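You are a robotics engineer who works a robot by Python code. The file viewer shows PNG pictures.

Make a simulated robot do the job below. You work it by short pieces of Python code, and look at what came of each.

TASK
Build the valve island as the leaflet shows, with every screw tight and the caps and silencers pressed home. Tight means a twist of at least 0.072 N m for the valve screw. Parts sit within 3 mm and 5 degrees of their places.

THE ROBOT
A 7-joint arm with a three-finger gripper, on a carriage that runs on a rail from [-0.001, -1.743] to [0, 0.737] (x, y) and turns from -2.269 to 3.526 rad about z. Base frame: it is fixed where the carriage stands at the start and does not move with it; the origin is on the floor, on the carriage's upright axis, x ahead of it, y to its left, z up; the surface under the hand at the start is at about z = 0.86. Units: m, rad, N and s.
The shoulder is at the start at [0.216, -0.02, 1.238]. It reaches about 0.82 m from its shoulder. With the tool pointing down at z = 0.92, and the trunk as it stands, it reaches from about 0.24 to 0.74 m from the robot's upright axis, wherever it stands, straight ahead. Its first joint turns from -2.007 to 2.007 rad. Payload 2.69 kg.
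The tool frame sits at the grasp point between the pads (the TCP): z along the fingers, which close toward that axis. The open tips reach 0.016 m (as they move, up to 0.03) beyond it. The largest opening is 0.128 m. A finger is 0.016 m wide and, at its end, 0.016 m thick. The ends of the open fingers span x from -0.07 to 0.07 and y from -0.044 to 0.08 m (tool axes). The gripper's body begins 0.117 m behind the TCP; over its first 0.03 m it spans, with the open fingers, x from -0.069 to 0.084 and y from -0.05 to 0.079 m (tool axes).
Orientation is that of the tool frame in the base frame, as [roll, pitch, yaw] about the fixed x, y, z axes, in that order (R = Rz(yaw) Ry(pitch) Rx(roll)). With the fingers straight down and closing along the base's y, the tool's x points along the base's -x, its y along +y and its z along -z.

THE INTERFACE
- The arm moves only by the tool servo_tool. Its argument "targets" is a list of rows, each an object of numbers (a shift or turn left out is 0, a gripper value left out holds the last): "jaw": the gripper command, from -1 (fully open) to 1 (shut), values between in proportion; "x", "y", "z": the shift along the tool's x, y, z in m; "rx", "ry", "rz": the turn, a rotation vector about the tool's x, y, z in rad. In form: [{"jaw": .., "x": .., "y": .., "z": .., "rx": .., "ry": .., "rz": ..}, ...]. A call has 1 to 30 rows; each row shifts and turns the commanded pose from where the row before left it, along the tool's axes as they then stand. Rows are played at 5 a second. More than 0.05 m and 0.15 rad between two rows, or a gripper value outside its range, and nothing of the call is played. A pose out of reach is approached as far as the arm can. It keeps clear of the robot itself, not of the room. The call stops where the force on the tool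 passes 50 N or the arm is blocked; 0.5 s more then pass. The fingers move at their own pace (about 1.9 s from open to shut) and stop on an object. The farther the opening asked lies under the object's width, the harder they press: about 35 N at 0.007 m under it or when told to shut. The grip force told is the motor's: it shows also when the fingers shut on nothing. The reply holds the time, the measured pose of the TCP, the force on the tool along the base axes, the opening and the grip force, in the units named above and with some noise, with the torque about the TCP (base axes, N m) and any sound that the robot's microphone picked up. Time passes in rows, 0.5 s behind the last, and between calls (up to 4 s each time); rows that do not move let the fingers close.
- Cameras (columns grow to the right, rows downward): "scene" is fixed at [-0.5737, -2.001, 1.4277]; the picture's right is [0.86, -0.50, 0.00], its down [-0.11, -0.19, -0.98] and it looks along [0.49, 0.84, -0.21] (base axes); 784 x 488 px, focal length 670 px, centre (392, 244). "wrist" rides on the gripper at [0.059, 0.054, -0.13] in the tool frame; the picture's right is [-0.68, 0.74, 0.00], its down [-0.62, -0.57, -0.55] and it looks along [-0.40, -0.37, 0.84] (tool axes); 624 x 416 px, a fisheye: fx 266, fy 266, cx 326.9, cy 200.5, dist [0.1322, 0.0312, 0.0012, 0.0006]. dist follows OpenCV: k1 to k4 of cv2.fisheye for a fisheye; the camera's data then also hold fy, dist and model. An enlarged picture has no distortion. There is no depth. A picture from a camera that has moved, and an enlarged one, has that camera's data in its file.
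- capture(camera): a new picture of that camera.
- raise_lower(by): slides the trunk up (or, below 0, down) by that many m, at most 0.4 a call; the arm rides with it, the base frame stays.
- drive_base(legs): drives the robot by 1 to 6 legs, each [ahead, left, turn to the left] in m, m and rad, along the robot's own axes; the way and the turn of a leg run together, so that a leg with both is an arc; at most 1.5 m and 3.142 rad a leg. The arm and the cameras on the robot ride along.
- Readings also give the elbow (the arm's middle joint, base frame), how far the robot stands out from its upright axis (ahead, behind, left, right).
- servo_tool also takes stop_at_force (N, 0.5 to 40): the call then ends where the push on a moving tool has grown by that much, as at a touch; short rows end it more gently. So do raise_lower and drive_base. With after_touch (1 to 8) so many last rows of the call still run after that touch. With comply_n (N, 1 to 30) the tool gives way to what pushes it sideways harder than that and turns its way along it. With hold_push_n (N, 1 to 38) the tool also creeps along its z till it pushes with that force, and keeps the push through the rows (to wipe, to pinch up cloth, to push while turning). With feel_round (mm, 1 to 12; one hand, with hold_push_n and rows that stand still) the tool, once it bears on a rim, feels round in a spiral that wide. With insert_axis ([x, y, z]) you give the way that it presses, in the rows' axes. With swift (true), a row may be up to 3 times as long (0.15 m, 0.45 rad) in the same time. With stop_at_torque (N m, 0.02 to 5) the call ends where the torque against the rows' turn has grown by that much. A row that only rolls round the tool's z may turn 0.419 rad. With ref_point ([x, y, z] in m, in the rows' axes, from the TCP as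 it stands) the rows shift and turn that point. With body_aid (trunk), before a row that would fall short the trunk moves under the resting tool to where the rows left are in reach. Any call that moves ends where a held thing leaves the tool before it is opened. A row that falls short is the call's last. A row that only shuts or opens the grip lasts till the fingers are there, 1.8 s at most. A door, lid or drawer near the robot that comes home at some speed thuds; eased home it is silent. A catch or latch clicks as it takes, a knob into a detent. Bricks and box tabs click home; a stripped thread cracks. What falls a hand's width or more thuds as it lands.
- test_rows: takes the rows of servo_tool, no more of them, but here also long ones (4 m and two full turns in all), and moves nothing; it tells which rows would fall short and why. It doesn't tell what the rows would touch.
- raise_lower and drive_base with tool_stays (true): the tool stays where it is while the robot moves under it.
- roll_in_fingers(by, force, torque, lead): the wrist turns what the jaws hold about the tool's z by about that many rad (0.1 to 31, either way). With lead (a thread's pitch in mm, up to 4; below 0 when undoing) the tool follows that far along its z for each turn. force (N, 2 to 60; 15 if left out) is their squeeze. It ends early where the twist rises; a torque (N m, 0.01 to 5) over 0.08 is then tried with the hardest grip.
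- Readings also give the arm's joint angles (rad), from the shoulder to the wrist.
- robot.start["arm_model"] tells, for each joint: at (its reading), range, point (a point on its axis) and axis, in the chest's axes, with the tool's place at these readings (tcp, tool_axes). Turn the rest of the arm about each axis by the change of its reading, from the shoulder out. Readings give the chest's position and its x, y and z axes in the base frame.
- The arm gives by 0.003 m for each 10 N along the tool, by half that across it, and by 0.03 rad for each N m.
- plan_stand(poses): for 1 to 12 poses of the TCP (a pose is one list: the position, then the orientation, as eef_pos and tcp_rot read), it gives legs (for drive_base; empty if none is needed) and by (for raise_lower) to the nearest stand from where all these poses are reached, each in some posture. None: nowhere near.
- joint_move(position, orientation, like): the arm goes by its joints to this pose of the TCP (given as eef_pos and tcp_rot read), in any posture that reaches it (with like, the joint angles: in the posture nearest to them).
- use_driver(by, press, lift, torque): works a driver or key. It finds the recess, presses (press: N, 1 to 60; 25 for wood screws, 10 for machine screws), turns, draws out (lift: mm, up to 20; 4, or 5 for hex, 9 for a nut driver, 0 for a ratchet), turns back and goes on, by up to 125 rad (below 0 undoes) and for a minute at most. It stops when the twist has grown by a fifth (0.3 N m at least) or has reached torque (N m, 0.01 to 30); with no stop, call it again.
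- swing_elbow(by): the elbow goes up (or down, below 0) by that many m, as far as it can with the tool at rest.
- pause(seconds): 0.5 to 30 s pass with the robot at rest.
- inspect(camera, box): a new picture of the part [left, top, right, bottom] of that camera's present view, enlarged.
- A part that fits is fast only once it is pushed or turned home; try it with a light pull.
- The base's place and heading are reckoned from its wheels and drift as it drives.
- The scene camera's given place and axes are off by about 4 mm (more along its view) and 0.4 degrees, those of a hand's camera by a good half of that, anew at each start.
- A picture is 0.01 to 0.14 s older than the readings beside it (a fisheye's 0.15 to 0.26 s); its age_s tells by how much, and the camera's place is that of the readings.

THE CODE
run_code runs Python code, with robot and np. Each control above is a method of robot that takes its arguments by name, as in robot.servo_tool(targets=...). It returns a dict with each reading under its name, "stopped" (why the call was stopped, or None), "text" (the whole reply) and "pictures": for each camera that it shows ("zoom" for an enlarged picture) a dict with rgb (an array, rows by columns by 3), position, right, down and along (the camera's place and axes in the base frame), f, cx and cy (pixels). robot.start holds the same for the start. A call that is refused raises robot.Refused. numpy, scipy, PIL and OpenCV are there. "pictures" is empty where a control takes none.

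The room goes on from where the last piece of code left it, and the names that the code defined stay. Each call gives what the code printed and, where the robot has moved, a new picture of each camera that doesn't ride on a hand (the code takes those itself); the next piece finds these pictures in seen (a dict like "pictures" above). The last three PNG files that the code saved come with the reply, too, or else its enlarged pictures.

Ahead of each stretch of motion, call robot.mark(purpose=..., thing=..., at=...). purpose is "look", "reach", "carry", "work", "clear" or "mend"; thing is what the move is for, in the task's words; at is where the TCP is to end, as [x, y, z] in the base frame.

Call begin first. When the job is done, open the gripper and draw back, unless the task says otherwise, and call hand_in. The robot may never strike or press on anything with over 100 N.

Request:
begin()

```text
The code runs in /workdir/runs/start0.
clock: 0.0
eef_pos: [0.2799, -0.3274, 1.2163]
tcp_rot: [3.141, -0.001, 3.142]
wrist_force: [0.1, 0.5, -0.1]
torque: [0.03, 0.0, -0.02]
gripper_width: 0.1282
grasp_force: 0.2
joint angles: [0.131, 1.236, 0.164, 1.724, -0.431, 1.487, -1.796]
elbow: [0.2334, -0.1003, 1.5329]
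trunk travel left (down, up): [-0.875, 0.115]
robot x, y, heading: [-0.0035, -0.0014, 0.002]
stands out: [0.36, 0.218, 0.947, 1.953]
chest position: [-0.0005, -0.0014, 1.2577]
chest axes: [[1.0, 0.0, 0.0], [0.0, 1.0, 0.0], [0.0, 0.0, 1.0]]
at 0 s; pictures: scene
```

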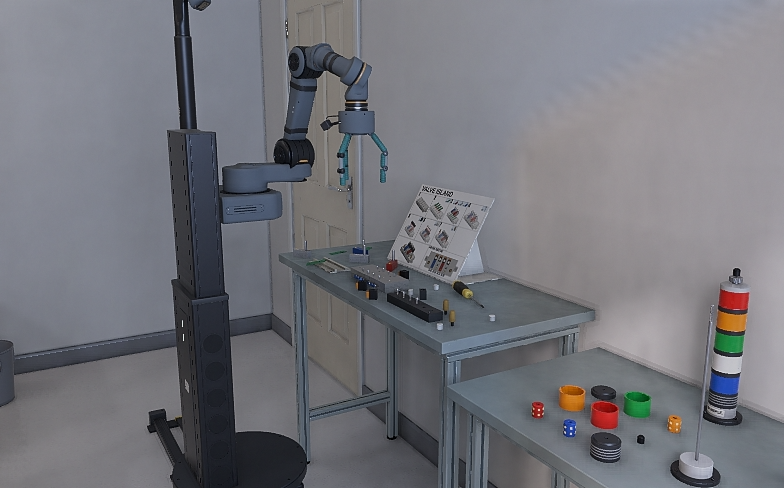

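```python
import numpy as np, cv2
from PIL import Image
print(robot.start.keys())
print(robot.start['arm_model'])
print(robot.start['text'])
r=robot.inspect(camera='scene', box=[380,175,510,290]); Image.fromarray(r['pictures']['zoom']['rgb']).save('a.png')
r=robot.inspect(camera='scene', box=[290,230,510,350]); Image.fromarray(r['pictures']['zoom']['rgb']).save('b.png')
r=robot.capture(camera='wrist'); Image.fromarray(r['pictures']['wrist']['rgb']).save('c.png')
print({k:v for k,v in r['pictures']['wrist'].items() if k!='rgb'})
print(r['text'])
```

```text
dict_keys(['stopped', 'text', 'clock', 'eef_pos', 'tcp_rot', 'wrist_force', 'torque', 'gripper_width', 'grasp_force', 'joint angles', 'elbow', 'trunk travel left (down, up)', 'robot x, y, heading', 'stands out', 'chest position', 'chest axes', 'pictures', 'arm_model'])
{'at': [0.1302, 1.23499, 0.16371, 1.72508, -0.4311, 1.4872, -1.79629], 'range': [[-1.95477, 1.95477], [-2.35619, 2.35619], [-0.31416, 2.70526], [0.03491, 2.56563], [-2.86234, 2.86234], [-2.86234, 2.86234], [-3.00197, 3.00197]], 'point': [[0.06, 0.0, -0.1], [0.2157, -0.0204, -0.02], [0.2157, -0.0204, 0.0], [0.2323, -0.1001, 0.2776], [0.249, -0.1802, 0.2877], [0.2798, -0.3276, 0.2381], [0.2798, -0.3276, 0.1681]], 'axis': [[0.0, 0.0, -1.0], [0.0, 0.0, -1.0], [0.9789, 0.2042, 0.0], [0.9789, 0.2042, 0.0], [0.194, -0.9298, -0.3128], [0.844, -0.1936, -0.5001], [0.0001, 0.0, -1.0]], 'slides': [False, False, False, False, False, False, False], 'tcp': [0.2798, -0.3276, -0.0419], 'tool_axes': [[-1.0, 0.0001, -0.0001], [0.0001, 1.0, 0.0], [0.0001, 0.0, -1.0]]}
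clock: 0.0
eef_pos: [0.2799, -0.3274, 1.2163]
tcp_rot: [3.141, -0.001, 3.142]
wrist_force: [0.1, 0.5, -0.1]
torque: [0.03, 0.0, -0.02]
gripper_width: 0.1282
grasp_force: 0.2
joint angles: [0.131, 1.236, 0.164, 1.724, -0.431, 1.487, -1.796]
elbow: [0.2334, -0.1003, 1.5329]
trunk travel left (down, up): [-0.875, 0.115]
robot x, y, heading: [-0.0035, -0.0014, 0.002]
stands out: [0.36, 0.218, 0.947, 1.953]
chest position: [-0.0005, -0.0014, 1.2577]
chest axes: [[1.0, 0.0, 0.0], [0.0, 1.0, 0.0], [0.0, 0.0, 1.0]]
{'position': array([ 0.2218, -0.2744,  1.3463]), 'right': array([6.772e-01, 7.357e-01, 3.000e-04]), 'down': array([ 0.6152, -0.5664,  0.5483]), 'along': array([ 0.4036, -0.3711, -0.8363]), 'f': 266.0, 'cx': 326.9, 'cy': 200.5, 'fy': 266.0, 'dist': array([0.1322, 0.0312, 0.0012, 0.0006]), 'model': 'fisheye', 'age_s': 0.177}
taken
at 0 s; pictures: a.png, b.png, c.png
```

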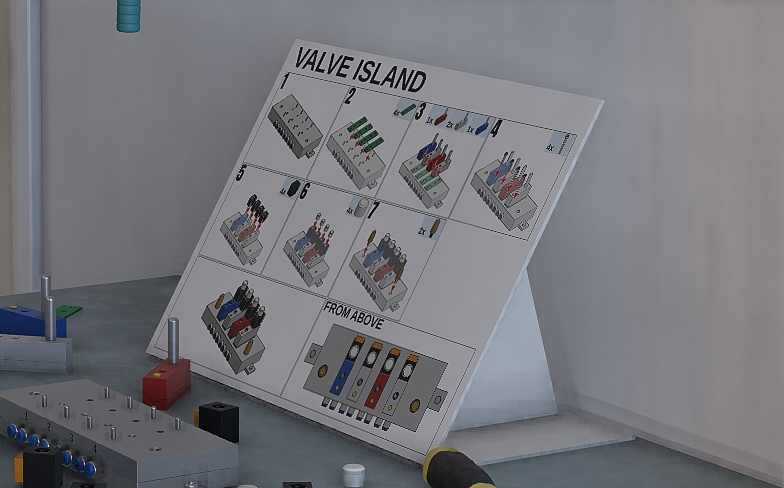

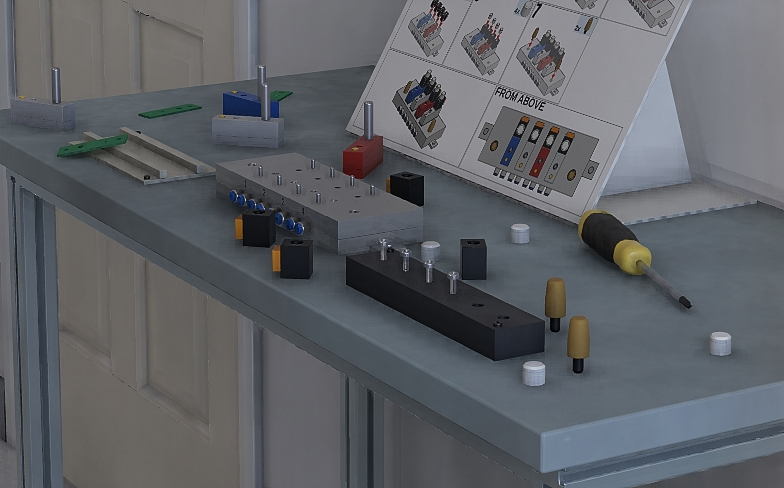

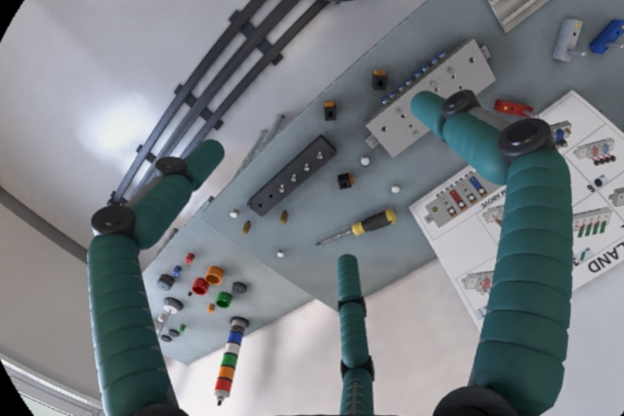

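```python
def zoom(cam, box, name=None):
    r=robot.inspect(camera=cam, box=box)
    p=r['pictures']['zoom']
    if name: Image.fromarray(p['rgb']).save(name)
    return p
p=zoom('scene',[412,180,462,230],'a.png'); print(p['rgb'].shape,p['f'])
p=zoom('scene',[445,185,495,235],'b.png')
p=zoom('scene',[395,208,460,250],'c.png')
```

```text
(488, 784, 3) 6543.0
at 0 s; pictures: a.png, b.png, c.png
```

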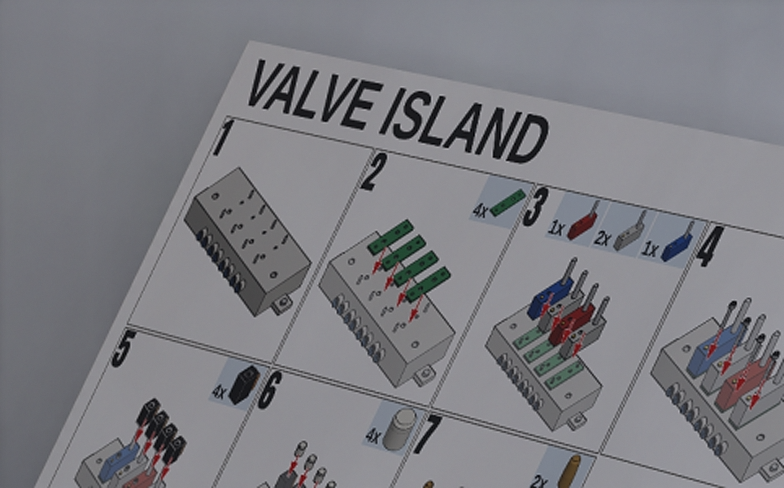

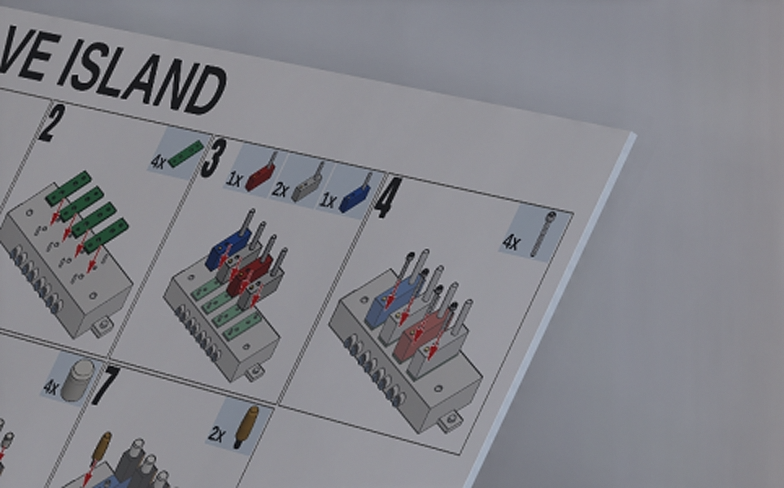

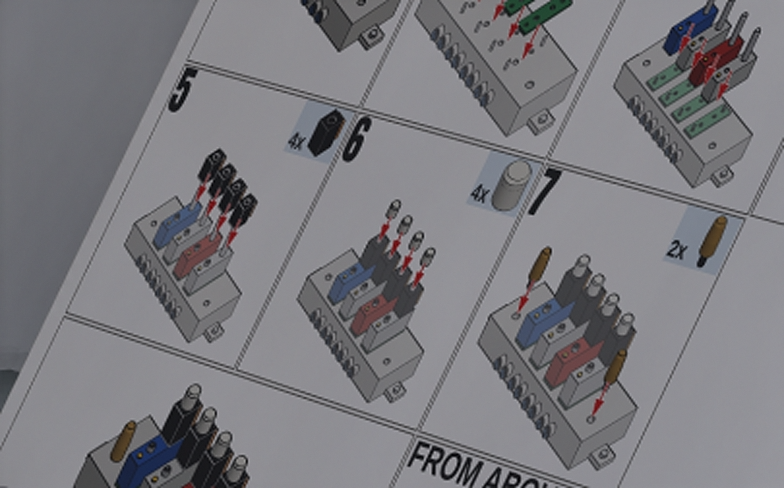

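```python
p=zoom('scene',[395,235,465,283],'a.png'); print(p['rgb'].shape,p['f'])
p=zoom('wrist',[405,150,515,250],'b.png'); print(p['rgb'].shape,p['f'])
p=zoom('wrist',[500,90,624,260],'c.png')
```

```text
(488, 784, 3) 6815.6
(624, 624, 3) 1274.3
at 0 s; pictures: a.png, b.png, c.png
```

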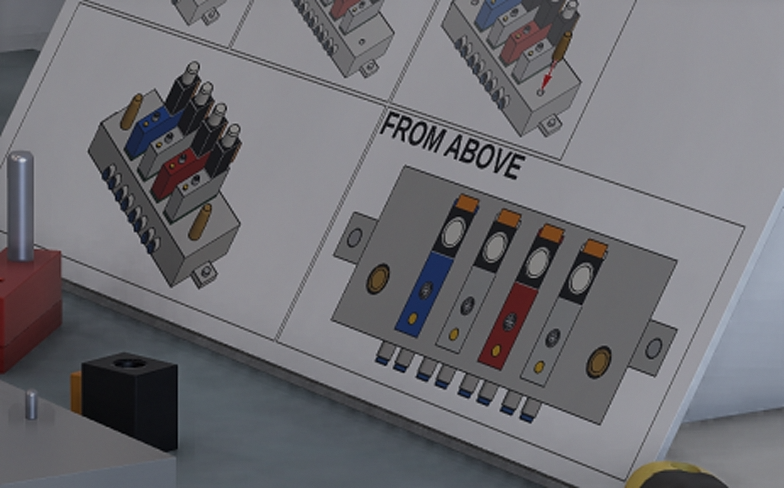

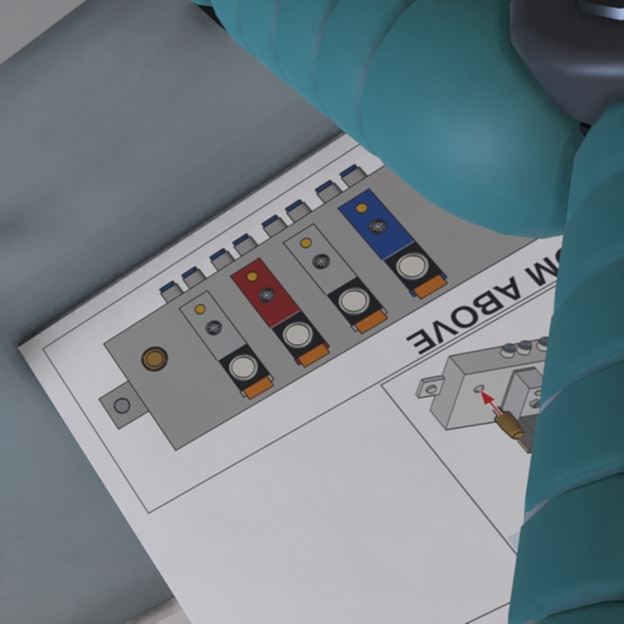

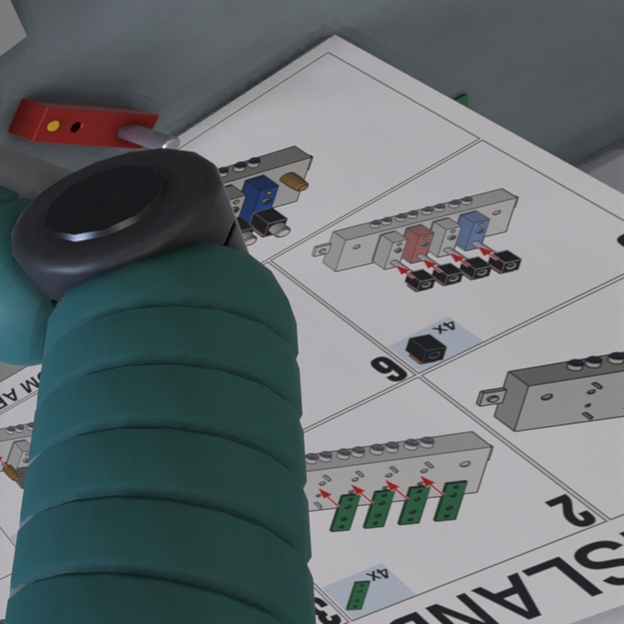

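```python
p=zoom('wrist',[360,30,500,165],'a.png'); print(p['rgb'].shape,p['f'])
p=zoom('wrist',[480,0,624,125],'b.png'); print(p['rgb'].shape,p['f'])
p=zoom('wrist',[220,90,410,270],'c.png')
```

```text
(624, 624, 3) 962.6
(624, 624, 3) 597.6
at 0 s; pictures: a.png, b.png, c.png
```

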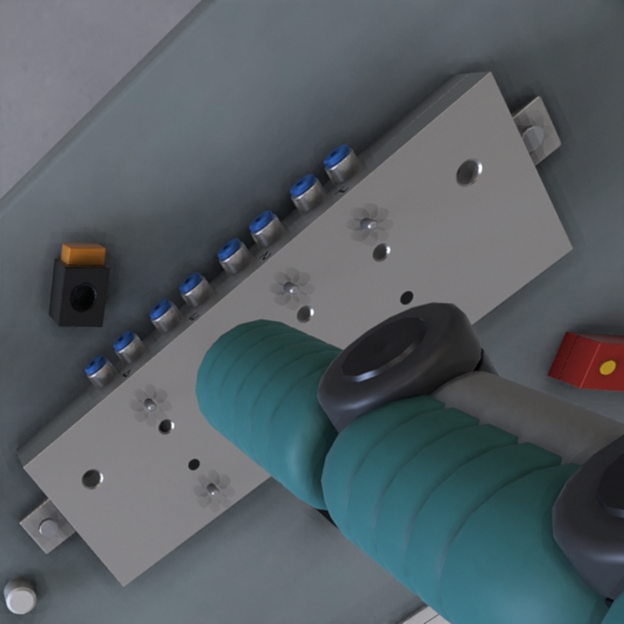

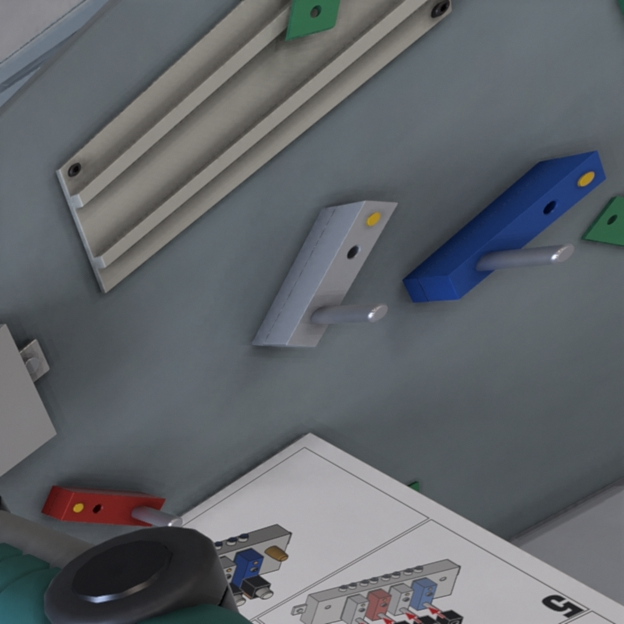

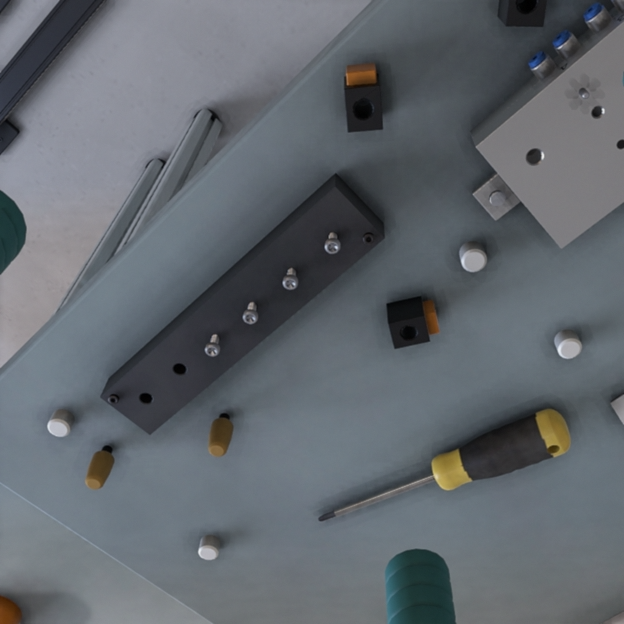

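```python
p=zoom('scene',[275,232,385,290],'a.png'); print(p['rgb'].shape,p['f'])
p=zoom('scene',[345,255,425,310],'b.png'); print(p['rgb'].shape,p['f'])
p=zoom('scene',[385,275,500,340],'c.png')
```

```text
(488, 784, 3) 4778.0
(488, 784, 3) 5948.1
at 0 s; pictures: a.png, b.png, c.png
```

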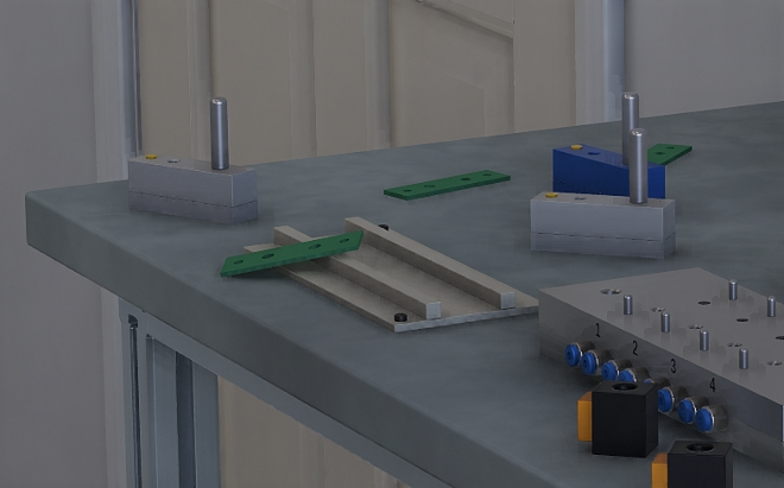

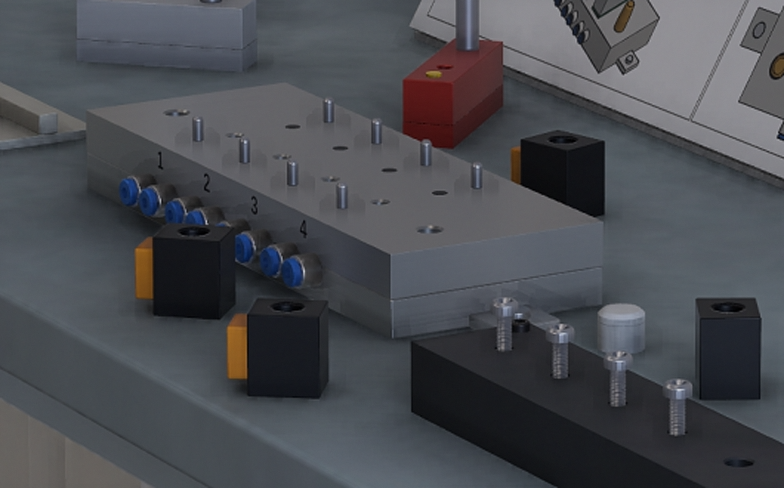

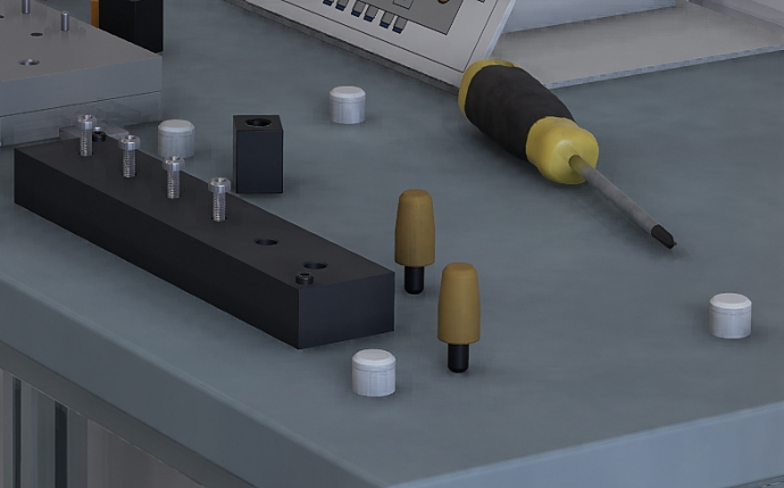

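```python
from scipy.spatial.transform import Rotation as Rot
from PIL import ImageDraw
np.set_printoptions(precision=4,suppress=True,linewidth=160)
def camR(p):
    M=np.stack([p['right'],p['down'],p['along']],1).astype(float)
    U,_,Vt=np.linalg.svd(M); return U@Vt
def ray(p,u,v):
    if p.get('model')=='fisheye':
        K=np.array([[p['f'],0,p['cx']],[0,p['fy'],p['cy']],[0,0,1.]])
        x,y=cv2.fisheye.undistortPoints(np.array([[[u,v]]],float),K,np.array(p['dist'],float))[0,0]
    else: x,y=(u-p['cx'])/p['f'],(v-p['cy'])/p['f']
    d=camR(p)@np.array([x,y,1.]); return np.array(p['position'],float),d/np.linalg.norm(d)
def proj(p,P):
    P=np.asarray(P,float); Q=(P-np.array(p['position']))@camR(p)
    if p.get('model')=='fisheye':
        r=np.hypot(Q[...,0],Q[...,1]); th=np.arctan2(r,Q[...,2]); k=p['dist']
        td=th*(1+k[0]*th**2+k[1]*th**4+k[2]*th**6+k[3]*th**8); s=td/np.maximum(r,1e-9)
        return np.stack([p['f']*Q[...,0]*s+p['cx'],p['fy']*Q[...,1]*s+p['cy']],-1)
    return np.stack([p['f']*Q[...,0]/Q[...,2]+p['cx'],p['f']*Q[...,1]/Q[...,2]+p['cy']],-1)
def onz(p,u,v,z):
    o,d=ray(p,u,v); return o+d*(z-o[2])/d[2]
def tri(*obs):
    A=np.zeros((3,3));b=np.zeros(3);rs=[]
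    for p,u,v in obs:
        o,d=ray(p,u,v);M=np.eye(3)-np.outer(d,d);A+=M;b+=M@o;rs.append((o,M))
    X=np.linalg.solve(A,b); return X,[round(float(np.linalg.norm(M@(X-o)))*1000,2) for o,M in rs]
def ortho(ps,x0,x1,y0,y1,z,res=0.001,name=None,grid=0.05):
    # up = +x, left = +y
    H=int(round((x1-x0)/res));W=int(round((y1-y0)/res))
    xs=x1-(np.arange(H))*res; ys=y1-(np.arange(W))*res
    P=np.stack([np.repeat(xs[:,None],W,1),np.repeat(ys[None],H,0),np.full((H,W),z)],-1)
    out=np.zeros((H,W,3),np.uint8)
    for p in ps:
        uv=proj(p,P).astype(np.float32); h,w=p['rgb'].shape[:2]
        front=((P-np.array(p['position']))@camR(p))[...,2]>0
        m=(uv[...,0]>=0)&(uv[...,0]<w-1)&(uv[...,1]>=0)&(uv[...,1]<h-1)&front
        im=cv2.remap(p['rgb'],uv[...,0],uv[...,1],cv2.INTER_CUBIC); out[m]=im[m]
    im=Image.fromarray(out); d=ImageDraw.Draw(im)
    if grid:
        for x in np.arange(np.ceil(x0/grid-1e-6)*grid,x1,grid):
            r=(x1-x)/res; d.line([(0,r),(8,r)],fill=(255,255,0)); d.text((10,r-5),'%.3f'%x,fill=(255,255,0))
            for y in np.arange(np.ceil(y0/grid-1e-6)*grid,y1,grid):
                c=(y1-y)/res; d.line([(c-3,r),(c+3,r)],fill=(255,255,0)); d.line([(c,r-3),(c,r+3)],fill=(255,255,0))
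        for y in np.arange(np.ceil(y0/grid-1e-6)*grid,y1,grid):
            c=(y1-y)/res; d.text((c-12,2),'%.3f'%y,fill=(255,255,0))
    if name: im.save(name)
    return out
W0=robot.capture(camera='wrist')['pictures']['wrist']
Z0=[zoom('wrist',b) for b in ([220,120,330,270],[290,90,420,260],[360,30,500,165],[480,0,624,125])]
ortho([W0]+Z0,0.15,0.8,-0.65,0.55,0.86,0.001,'a.png')
print({k:v for k,v in Z0[2].items() if k!='rgb'})
```

```text
{'position': array([ 0.2218, -0.2744,  1.3463]), 'right': array([0.6772, 0.7357, 0.0003]), 'down': array([ 0.6152, -0.5664,  0.5483]), 'along': array([ 0.4036, -0.3711, -0.8363]), 'f': 962.6, 'cx': -120.6, 'cy': 743.2, 'age_s': 0.177}
at 0 s; pictures: a.png
```

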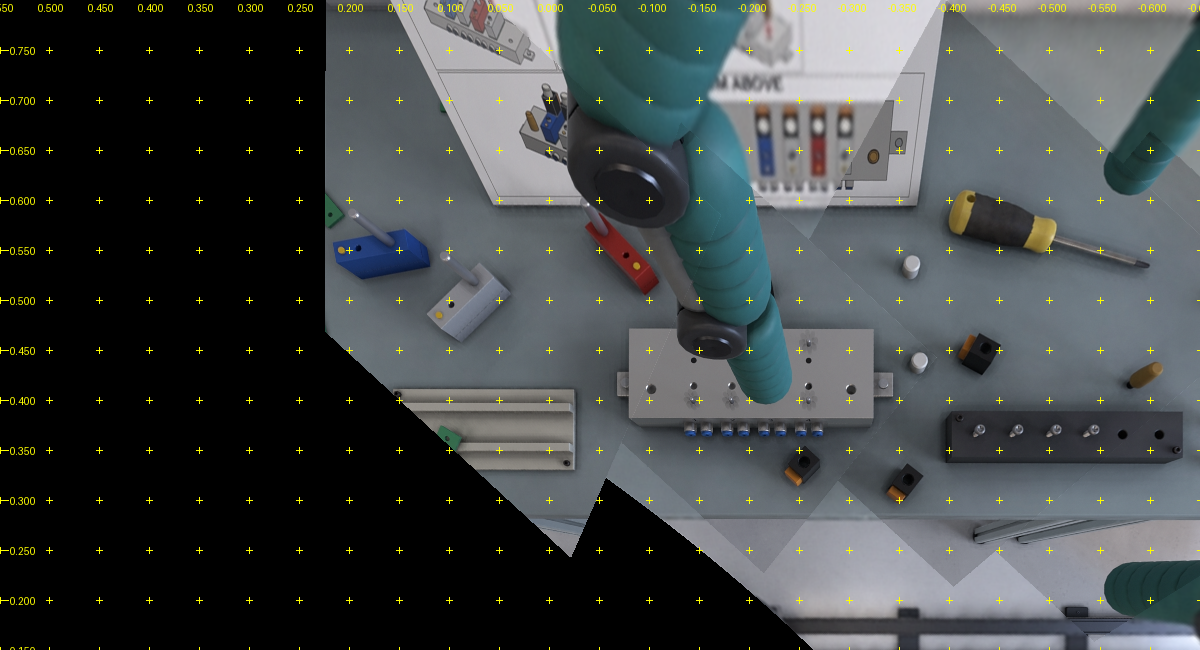

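```python
SG=zoom('scene',[315,95,415,200],'a.png')
p=zoom('scene',[340,228,410,270],'b.png')
p=zoom('wrist',[300,235,400,335],'c.png')
```

```text
at 0 s; pictures: a.png, b.png, c.png
```

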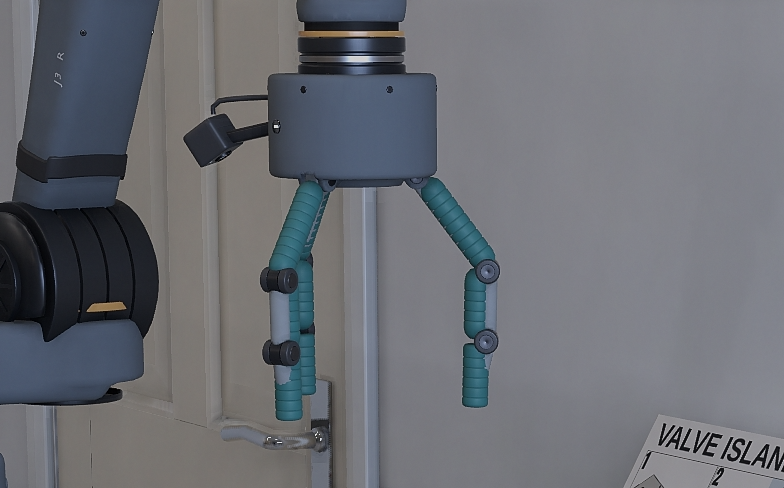

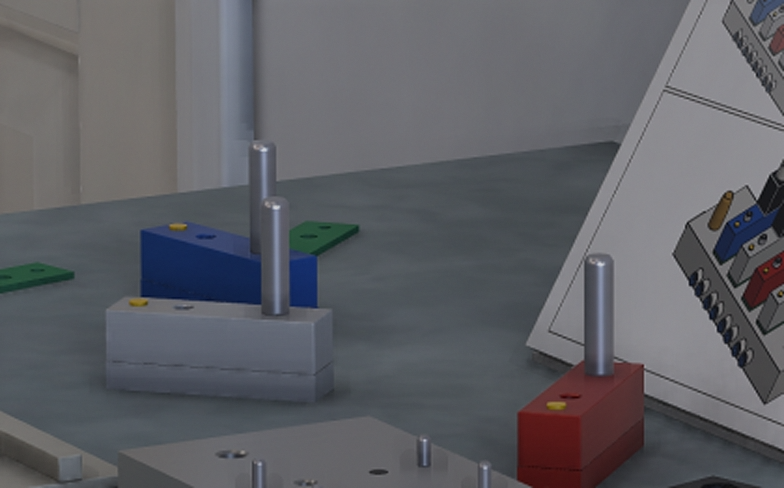

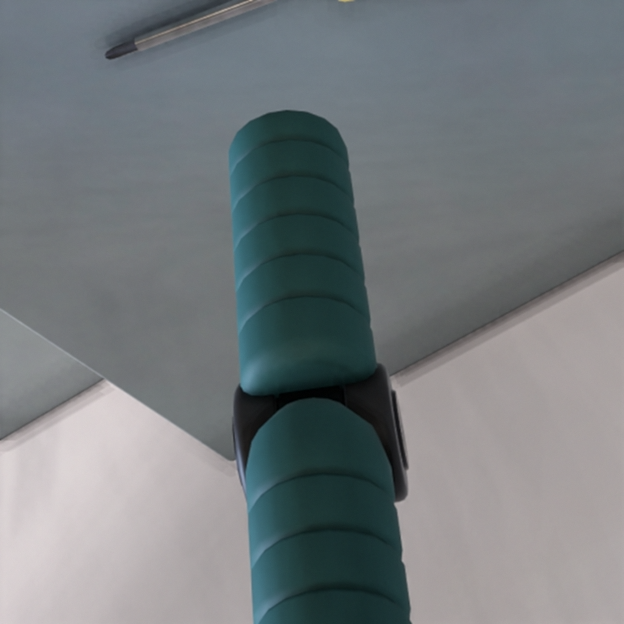

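```python
SA=zoom('scene',[275,232,385,290]); SB=zoom('scene',[345,255,425,310]); SC=zoom('scene',[385,275,500,340])
WM=Z0[2]
pairs={'cornerFL_top':((87,111),(491,72)),'cornerFR_top':((391,254),(24,468)),'cornerBR_top':((602,222),(124,586)),'cornerBL_top':((290,83),(573,248)),
'silL':((177,112),(469,172)),'silR':((430,229),(93,479)),'scr1':((235,134),(381,252)),'scr4':((380,202),(166,426)),'port1':((293,126),(406,297)),'port4':((440,192),(194,465))}
for k,(a,b) in pairs.items():
    print(k,*tri((SB,*a),(WM,*b)))
print('FR bottom',onz(SB,393,336,0.86), 'height px', (336-254)/SB['f']*np.linalg.norm(np.array([0.37,-0.32,0.88])-SB['position']))
for n,uv in dict(gA1=(222,270),gA2=(360,235),gB1=(388,194),gB2=(508,178),gC=(690,148),v1=(130,208),v2=(257,222),tablecorner=(26,192)).items(): print(n,onz(SA,*uv,0.862))
```

```text
cornerFL_top [ 0.3807 -0.0874  0.8792] [3.85, 3.85]
cornerFR_top [ 0.3785 -0.3216  0.8815] [2.52, 2.52]
cornerBR_top [ 0.4628 -0.3213  0.8807] [1.96, 1.96]
cornerBL_top [ 0.4666 -0.0869  0.8782] [3.98, 3.98]
silL [ 0.4074 -0.1087  0.8798] [3.64, 3.64]
silR [ 0.4059 -0.3002  0.8811] [2.63, 2.63]
scr1 [ 0.41   -0.1497  0.8803] [3.43, 3.43]
scr4 [ 0.409  -0.2596  0.8806] [2.87, 2.87]
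port1 [ 0.4342 -0.1497  0.88  ] [3.3, 3.3]
port4 [ 0.4335 -0.2598  0.881 ] [2.47, 2.47]
FR bottom [ 0.3705 -0.3417  0.86  ] height px 0.027627970716272477
gA1 [0.3005 0.0854 0.862 ]
gA2 [0.3881 0.1169 0.862 ]
gB1 [0.4381 0.191  0.862 ]
gB2 [0.5079 0.1926 0.862 ]
gC [0.6246 0.2074 0.862 ]
v1 [0.3111 0.2289 0.862 ]
v2 [0.3548 0.1682 0.862 ]
tablecorner [0.2781 0.2894 0.862 ]
at 0 s; pictures: 025_zoom.png, 026_zoom.png, 027_zoom.png
```

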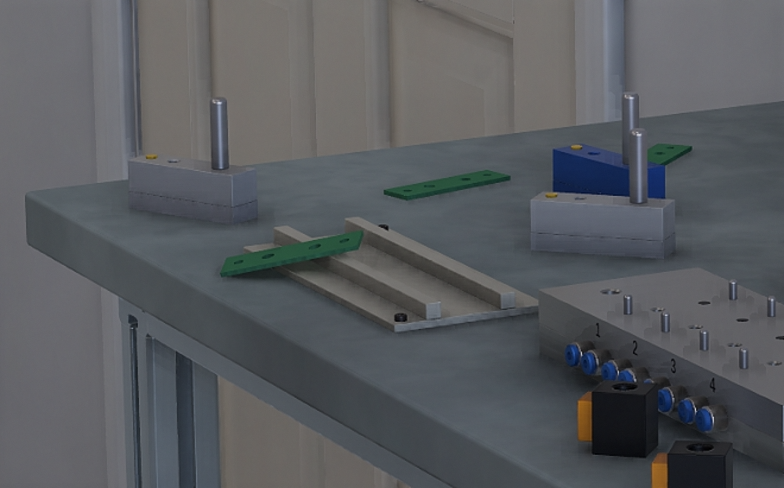

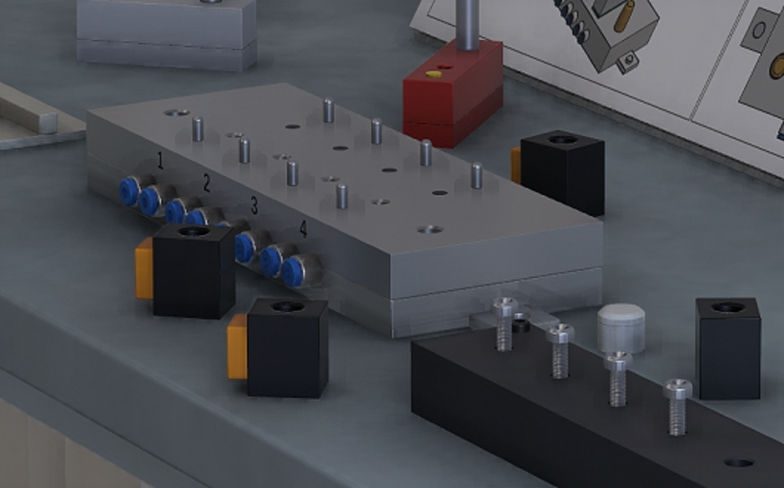

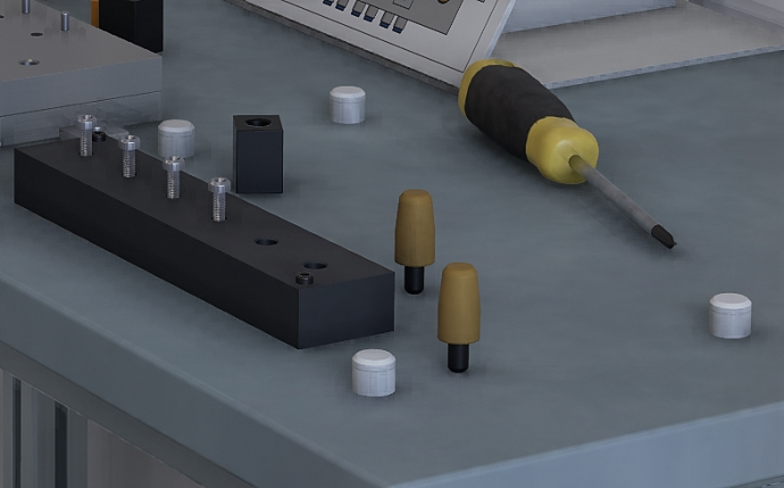

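```python
AM=robot.start['arm_model']
def fk(q,chest=None):
    T=np.eye(4); pts=[]
    for i in range(7):
        a=np.array(AM['axis'][i]);a=a/np.linalg.norm(a);p=np.array(AM['point'][i])
        pts.append((T@np.r_[p,1])[:3])
        Ri=Rot.from_rotvec(a*(q[i]-AM['at'][i])).as_matrix();Ti=np.eye(4);Ti[:3,:3]=Ri;Ti[:3,3]=p-Ri@p
        T=T@Ti
    P=(T@np.r_[AM['tcp'],1])[:3];R=T[:3,:3]@np.array(AM['tool_axes']).T
    c=np.array(chest if chest is not None else LAST['chest position'])
    return P+c,R,np.array(pts)+c
LAST=robot.start
def Rdown(yawdeg): return Rot.from_euler('xyz',[np.pi,0,np.radians(yawdeg)]).as_matrix()
def pose(r=None):
    r=r or LAST
    return np.array(r['eef_pos'],float),Rot.from_euler('xyz',r['tcp_rot']).as_matrix()
def yawof(R): return np.degrees(np.arctan2(R[1,0],R[0,0]))%360
def jawof(w): return float(np.clip(1-2*w/0.128,-1,1))
def mkrows(p0,R0,way,j0=None,step=0.04,rstep=0.13,ease=True):
    # way: list of (p,R,jaw or None); straight legs, corners rounded a little by resampling
    P=[np.array(p0,float)];Rs=[R0];J=[j0];S=[0]
    for p,R,j in way:
        p=np.array(p,float);R=Rs[-1] if R is None else R
        d=max(np.linalg.norm(p-P[-1])/step,np.linalg.norm(Rot.from_matrix(Rs[-1].T@R).as_rotvec())/rstep,1e-6)
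        P.append(p);Rs.append(R);J.append(J[-1] if j is None else j);S.append(S[-1]+d)
    tot=S[-1]
    n=int(np.ceil(tot-1e-6))+(2 if ease and tot>1.5 else 0); n=max(n,1)
    w=np.ones(n)
    if ease and tot>1.5: w[0]=0.5;w[-1]=0.35;w[-2]=min(w[-2],0.75)
    s=np.cumsum(w)/w.sum()*tot
    rows=[];pp=P[0];RR=Rs[0]
    for si in s:
        k=min(max(np.searchsorted(S,si-1e-9),1),len(S)-1);t=(si-S[k-1])/(S[k]-S[k-1])
        p=P[k-1]+(P[k]-P[k-1])*t
        R=Rs[k-1]@Rot.from_rotvec(Rot.from_matrix(Rs[k-1].T@Rs[k]).as_rotvec()*t).as_matrix()
        d=RR.T@(p-pp);r=Rot.from_matrix(RR.T@R).as_rotvec()
        row=dict(x=float(d[0]),y=float(d[1]),z=float(d[2]),rx=float(r[0]),ry=float(r[1]),rz=float(r[2]))
        if J[k] is not None: row['jaw']=float(J[k] if J[k-1] is None else J[k-1]+(J[k]-J[k-1])*t)
        rows.append(row);pp=p;RR=R
    return rows
def show(r):
    p,R=pose(r)
    print('t %.1f'%r['clock'],'p',p,'yaw %.2f'%yawof(R),'zax',R[:2,2],'F',r['wrist_force'],'T',r['torque'],'w',r['gripper_width'],'g',r['grasp_force'],'q',r['joint angles'],'stop',r['stopped'])
print(fk(LAST['joint angles'])[:2])
p0,R0=pose()
for tgt,yaw in [((0.475,0.2,0.89),180),((0.42,-0.15,0.92),180),((0.6,0.23,0.89),180),((0.68,0.09,0.89),180),((0.34,0.11,0.89),180)]:
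    r=robot.test_rows(targets=mkrows(p0,R0,[(tgt,Rdown(yaw),None)])); print(tgt,r['text'])
print(r.keys())
```

```text
(array([ 0.2788, -0.3296,  1.216 ]), array([[-1.    ,  0.0021,  0.0003],
       [ 0.0021,  1.    , -0.0009],
       [-0.0003, -0.0009, -1.    ]]))
(0.475, 0.2, 0.89) every row is in reach
(0.42, -0.15, 0.92) every row is in reach
(0.6, 0.23, 0.89) every row is in reach
(0.68, 0.09, 0.89) every row is in reach
(0.34, 0.11, 0.89) every row is in reach
dict_keys(['stopped', 'text', 'every row is in reach', 'pictures'])
at 0 s; pictures: scene
```

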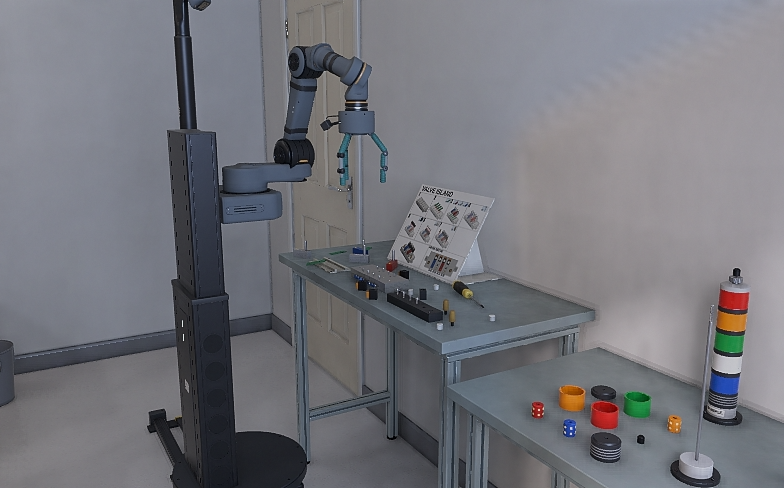

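```python
rs=[robot.capture(camera='wrist') for i in range(6)]
print(np.array([np.r_[r['eef_pos'],r['tcp_rot'],r['gripper_width'],r['pictures']['wrist']['position'],r['pictures']['wrist']['along']] for r in rs]))
LAST=rs[-1]
VIEWS={}
def keep(name,boxes=()):
    global LAST
    r=robot.capture(camera='wrist'); LAST=r
    v=dict(r=r,full=r['pictures']['wrist'],z=[],rs=[r])
    for b in boxes:
        rr=robot.inspect(camera='wrist',box=[int(round(x)) for x in b]); v['z'].append(rr['pictures']['zoom']); v['rs'].append(rr)
    VIEWS[name]=v; return v
def save(p,name): Image.fromarray(p['rgb'] if isinstance(p,dict) else p).save(name)
def boxat(P,half=52,full=None):
    full=full or robot.capture(camera='wrist')['pictures']['wrist']
    u,v=proj(full,np.array(P,float))
    u=np.clip(u,half,624-half);v=np.clip(v,half,416-half)
    return [u-half,v-half,u+half,v+half]
v=keep('start',[[360,30,500,165],[340,80,440,180],[420,20,520,120],[220,120,330,270],[290,90,420,260],[480,0,624,125]])
JAW=-1.0
CMD=pose()
def go(way,fromcmd=True,step=0.04,rstep=0.13,ease=True,hold=0,**kw):
    global LAST,JAW,CMD
    p0,R0=CMD if fromcmd else pose()
    rows=mkrows(p0,R0,way,JAW,step,rstep,ease)+[{} for i in range(hold)]
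    r=robot.servo_tool(targets=rows,**kw); LAST=r
    for p,R,j in way:
        if j is not None: JAW=j
        if R is not None: R0=R
    CMD=(np.array(way[-1][0],float),R0) if not r['stopped'] else pose(r)
    show(r); return r
robot.mark(purpose='reach',thing='gasket',at=[0.475,0.2,0.89])
r=go([((0.41,-0.14,1.07),Rdown(180),jawof(0.06))])
print(r['text'])
v=keep('m1'); save(v['full'],'a.png')
```

```text
Traceback (most recent call last):
  File "code10", line 3, in <module>
    print(np.array([np.r_[r['eef_pos'],r['tcp_rot'],r['gripper_width'],r['pictures']['wrist']['position'],r['pictures']['wrist']['along']] for r in rs]))
                          ~^^^^^^^^^^^
KeyError: 'eef_pos'
at 0 s; pictures: none, as the robot has not moved
```

```python
print(rs[0].keys())
print(np.array([np.r_[r['pictures']['wrist']['position'],r['pictures']['wrist']['along'],r['pictures']['wrist']['right']] for r in rs]))
LAST=robot.start
VIEWS={}
def keep(name,boxes=()):
    r=robot.capture(camera='wrist')
    v=dict(r=LAST,full=r['pictures']['wrist'],z=[])
    for b in boxes:
        rr=robot.inspect(camera='wrist',box=[int(round(x)) for x in b]); v['z'].append(rr['pictures']['zoom'])
    VIEWS[name]=v; return v
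def save(p,name): Image.fromarray(p['rgb'] if isinstance(p,dict) else p).save(name)
def boxat(P,half=52,full=None):
    full=full or robot.capture(camera='wrist')['pictures']['wrist']
    u,v=proj(full,np.array(P,float))
    u=np.clip(u,half,624-half);v=np.clip(v,half,416-half)
    return [u-half,v-half,u+half,v+half]
v=keep('start',[[360,30,500,165],[340,80,440,180],[420,20,520,120],[220,120,330,270],[290,90,420,260],[480,0,624,125]])
JAW=-1.0
CMD=pose()
def go(way,fromcmd=True,step=0.04,rstep=0.13,ease=True,hold=0,**kw):
    global LAST,JAW,CMD
    p0,R0=CMD if fromcmd else pose()
    rows=mkrows(p0,R0,way,JAW,step,rstep,ease)+[{} for i in range(hold)]
    r=robot.servo_tool(targets=rows,**kw); LAST=r
    for p,R,j in way:
        if j is not None: JAW=j
        if R is not None: R0=R
    CMD=(np.array(way[-1][0],float),R0) if not r['stopped'] else pose(r)
    show(r); return r
robot.mark(purpose='reach',thing='gasket',at=[0.475,0.2,0.89])
r=go([((0.41,-0.14,1.07),Rdown(180),jawof(0.07))])
print(r['text'])
v=keep('m1'); save(v['full'],'a.png')
```

```text
dict_keys(['stopped', 'text', 'taken', 'pictures'])
[[ 0.2218 -0.2744  1.3463  0.4036 -0.3711 -0.8363  0.6772  0.7357  0.0003]
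 [ 0.2218 -0.2744  1.3463  0.4036 -0.3711 -0.8363  0.6772  0.7357  0.0003]
 [ 0.2218 -0.2744  1.3463  0.4036 -0.3711 -0.8363  0.6772  0.7357  0.0003]
 [ 0.2218 -0.2744  1.3463  0.4036 -0.3711 -0.8363  0.6772  0.7357  0.0003]
 [ 0.2218 -0.2744  1.3463  0.4036 -0.3711 -0.8363  0.6772  0.7357  0.0003]
 [ 0.2218 -0.2744  1.3463  0.4036 -0.3711 -0.8363  0.6772  0.7357  0.0003]]
t 2.3 p [ 0.4102 -0.1393  1.0704] yaw 180.15 zax [ 0.001  -0.0036] F [-1.1, -0.2, 0.5] T [0.01, 0.0, -0.02] w 0.07 g 0.0 q [-0.443, 1.223, 0.332, 2.176, -0.194, 0.733, -0.97] stop None
clock: 2.3
eef_pos: [0.4102, -0.1393, 1.0704]
tcp_rot: [-3.138, 0.001, -3.139]
wrist_force: [-1.1, -0.2, 0.5]
torque: [0.01, 0.0, -0.02]
gripper_width: 0.07
grasp_force: 0.0
joint angles: [-0.443, 1.223, 0.332, 2.176, -0.194, 0.733, -0.97]
elbow: [0.2921, -0.0207, 1.5185]
joints allow a turn about the tool's z of: [4.014, -2.094]
trunk travel left (down, up): [-0.875, 0.115]
robot x, y, heading: [-0.0035, -0.0014, 0.002]
stands out: [0.48, 0.219, 0.947, 1.953]
chest position: [-0.0005, -0.0015, 1.2577]
chest axes: [[1.0, 0.0, 0.0], [0.0, 1.0, 0.0001], [0.0, -0.0001, 1.0]]
at 2 s; pictures: scene, a.png
```

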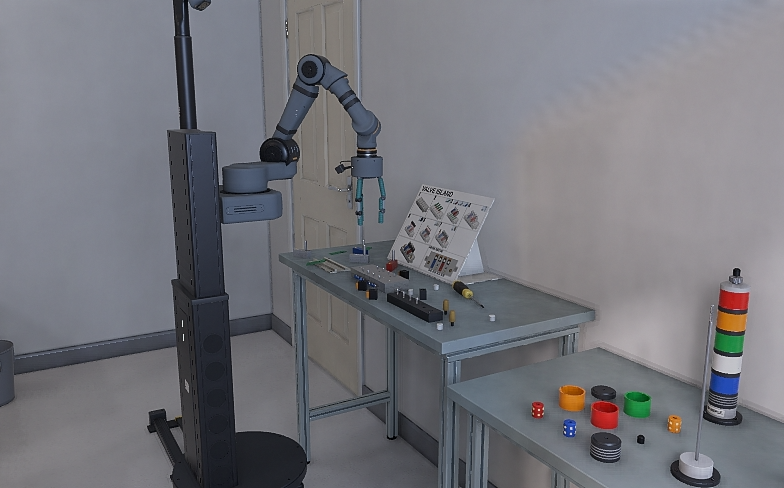

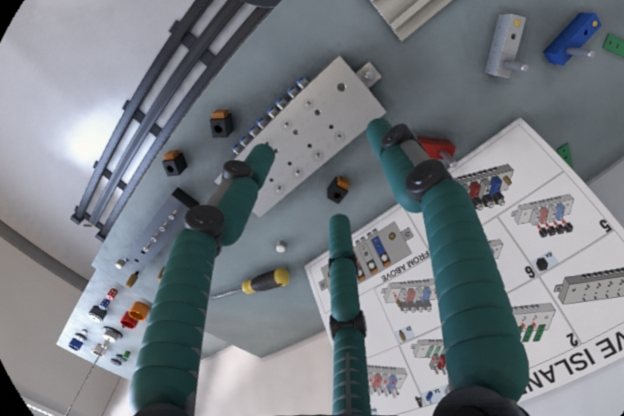

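```python
v=keep('m1',[[255,50,385,180],[225,110,335,220],[480,0,624,110],[520,100,624,200],[400,100,480,180],[150,95,250,195],[300,160,380,240]])
save(v['z'][0],'a.png');save(v['z'][1],'b.png');
ortho([v['full']]+v['z'],0.25,0.8,-0.45,0.35,0.86,0.0007,'c.png')
```

```text
at 2 s; pictures: a.png, b.png, c.png
```

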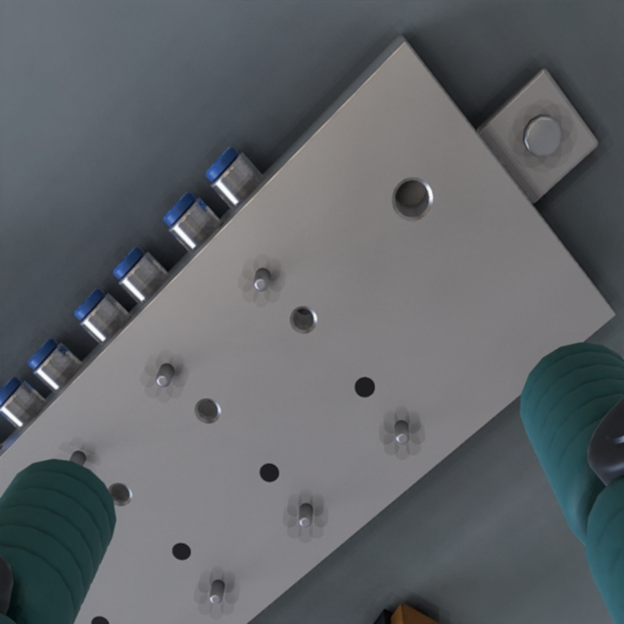

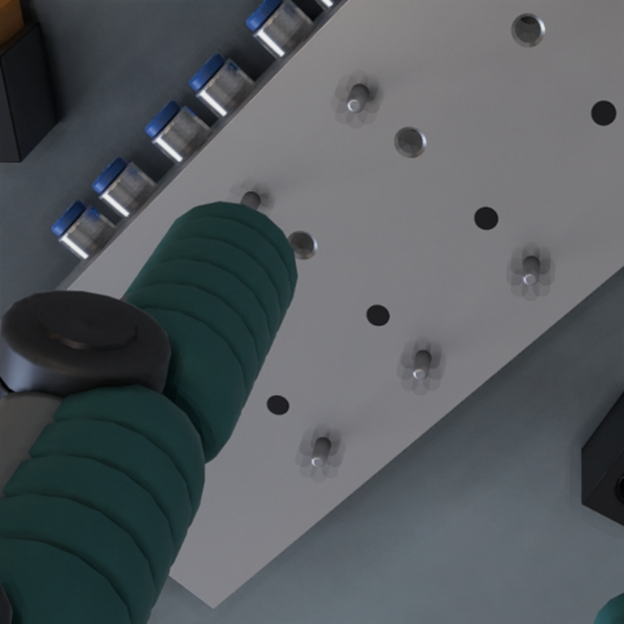

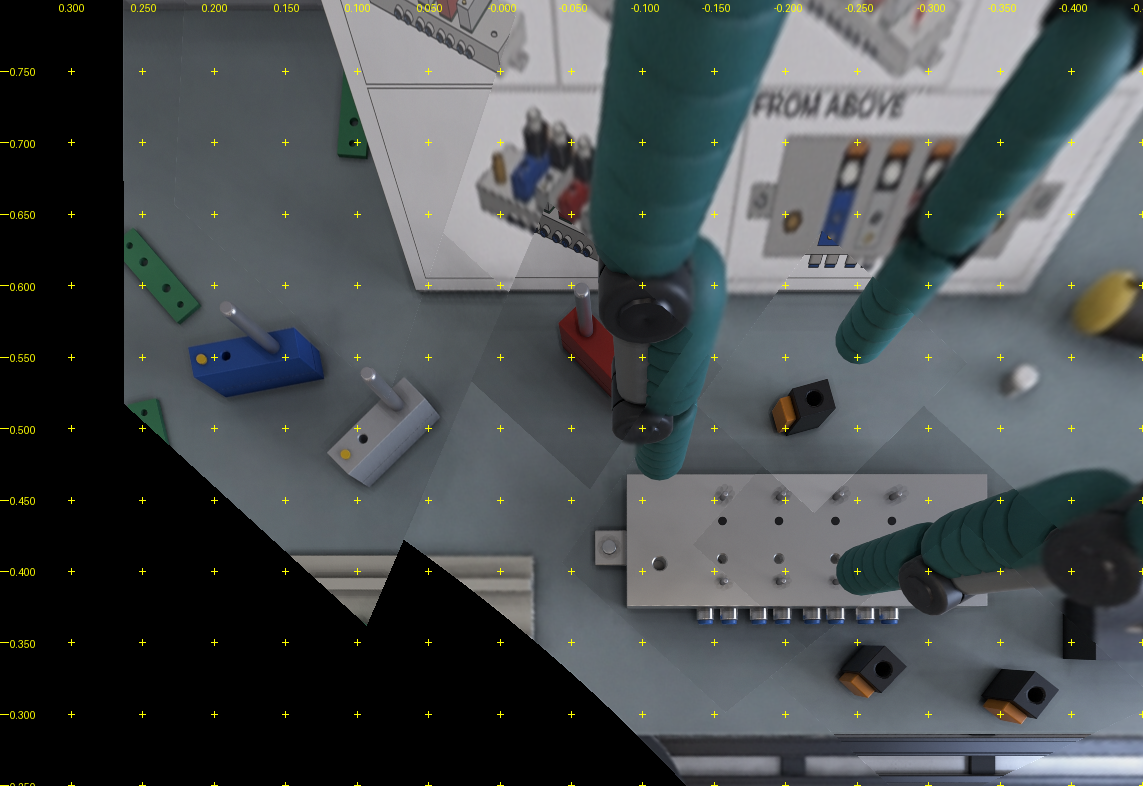

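```python
r=go([((0.45,0.02,1.05),None,None),((0.475,0.235,0.99),Rdown(180),jawof(0.046))])
v=keep('gB'); save(v['full'],'a.png')
f=v['full']
v=keep('gB',[boxat(P,h,f) for P,h in [((0.48,0.24,0.86),55),((0.61,0.24,0.86),52),((0.725,0.1,0.86),52),((0.34,0.12,0.87),60),((0.33,0.22,0.88),70),((0.54,0.16,0.88),55),((0.49,0.08,0.88),55),((0.42,-0.18,0.888),52)]])
ortho([v['full']]+v['z'],0.25,0.8,-0.1,0.35,0.862,0.0005,'b.png')
save(v['z'][0],'c.png')
```

```text
t 5.1 p [0.4751 0.2347 0.9906] yaw 179.68 zax [-0.     -0.0026] F [-0.4, 0.3, -0.4] T [-0.01, -0.01, 0.02] w 0.046 g 0.1 q [-1.096, 0.822, 0.686, 1.934, -0.162, 0.602, 0.133] stop None
at 5 s; pictures: scene, a.png, b.png, c.png
```

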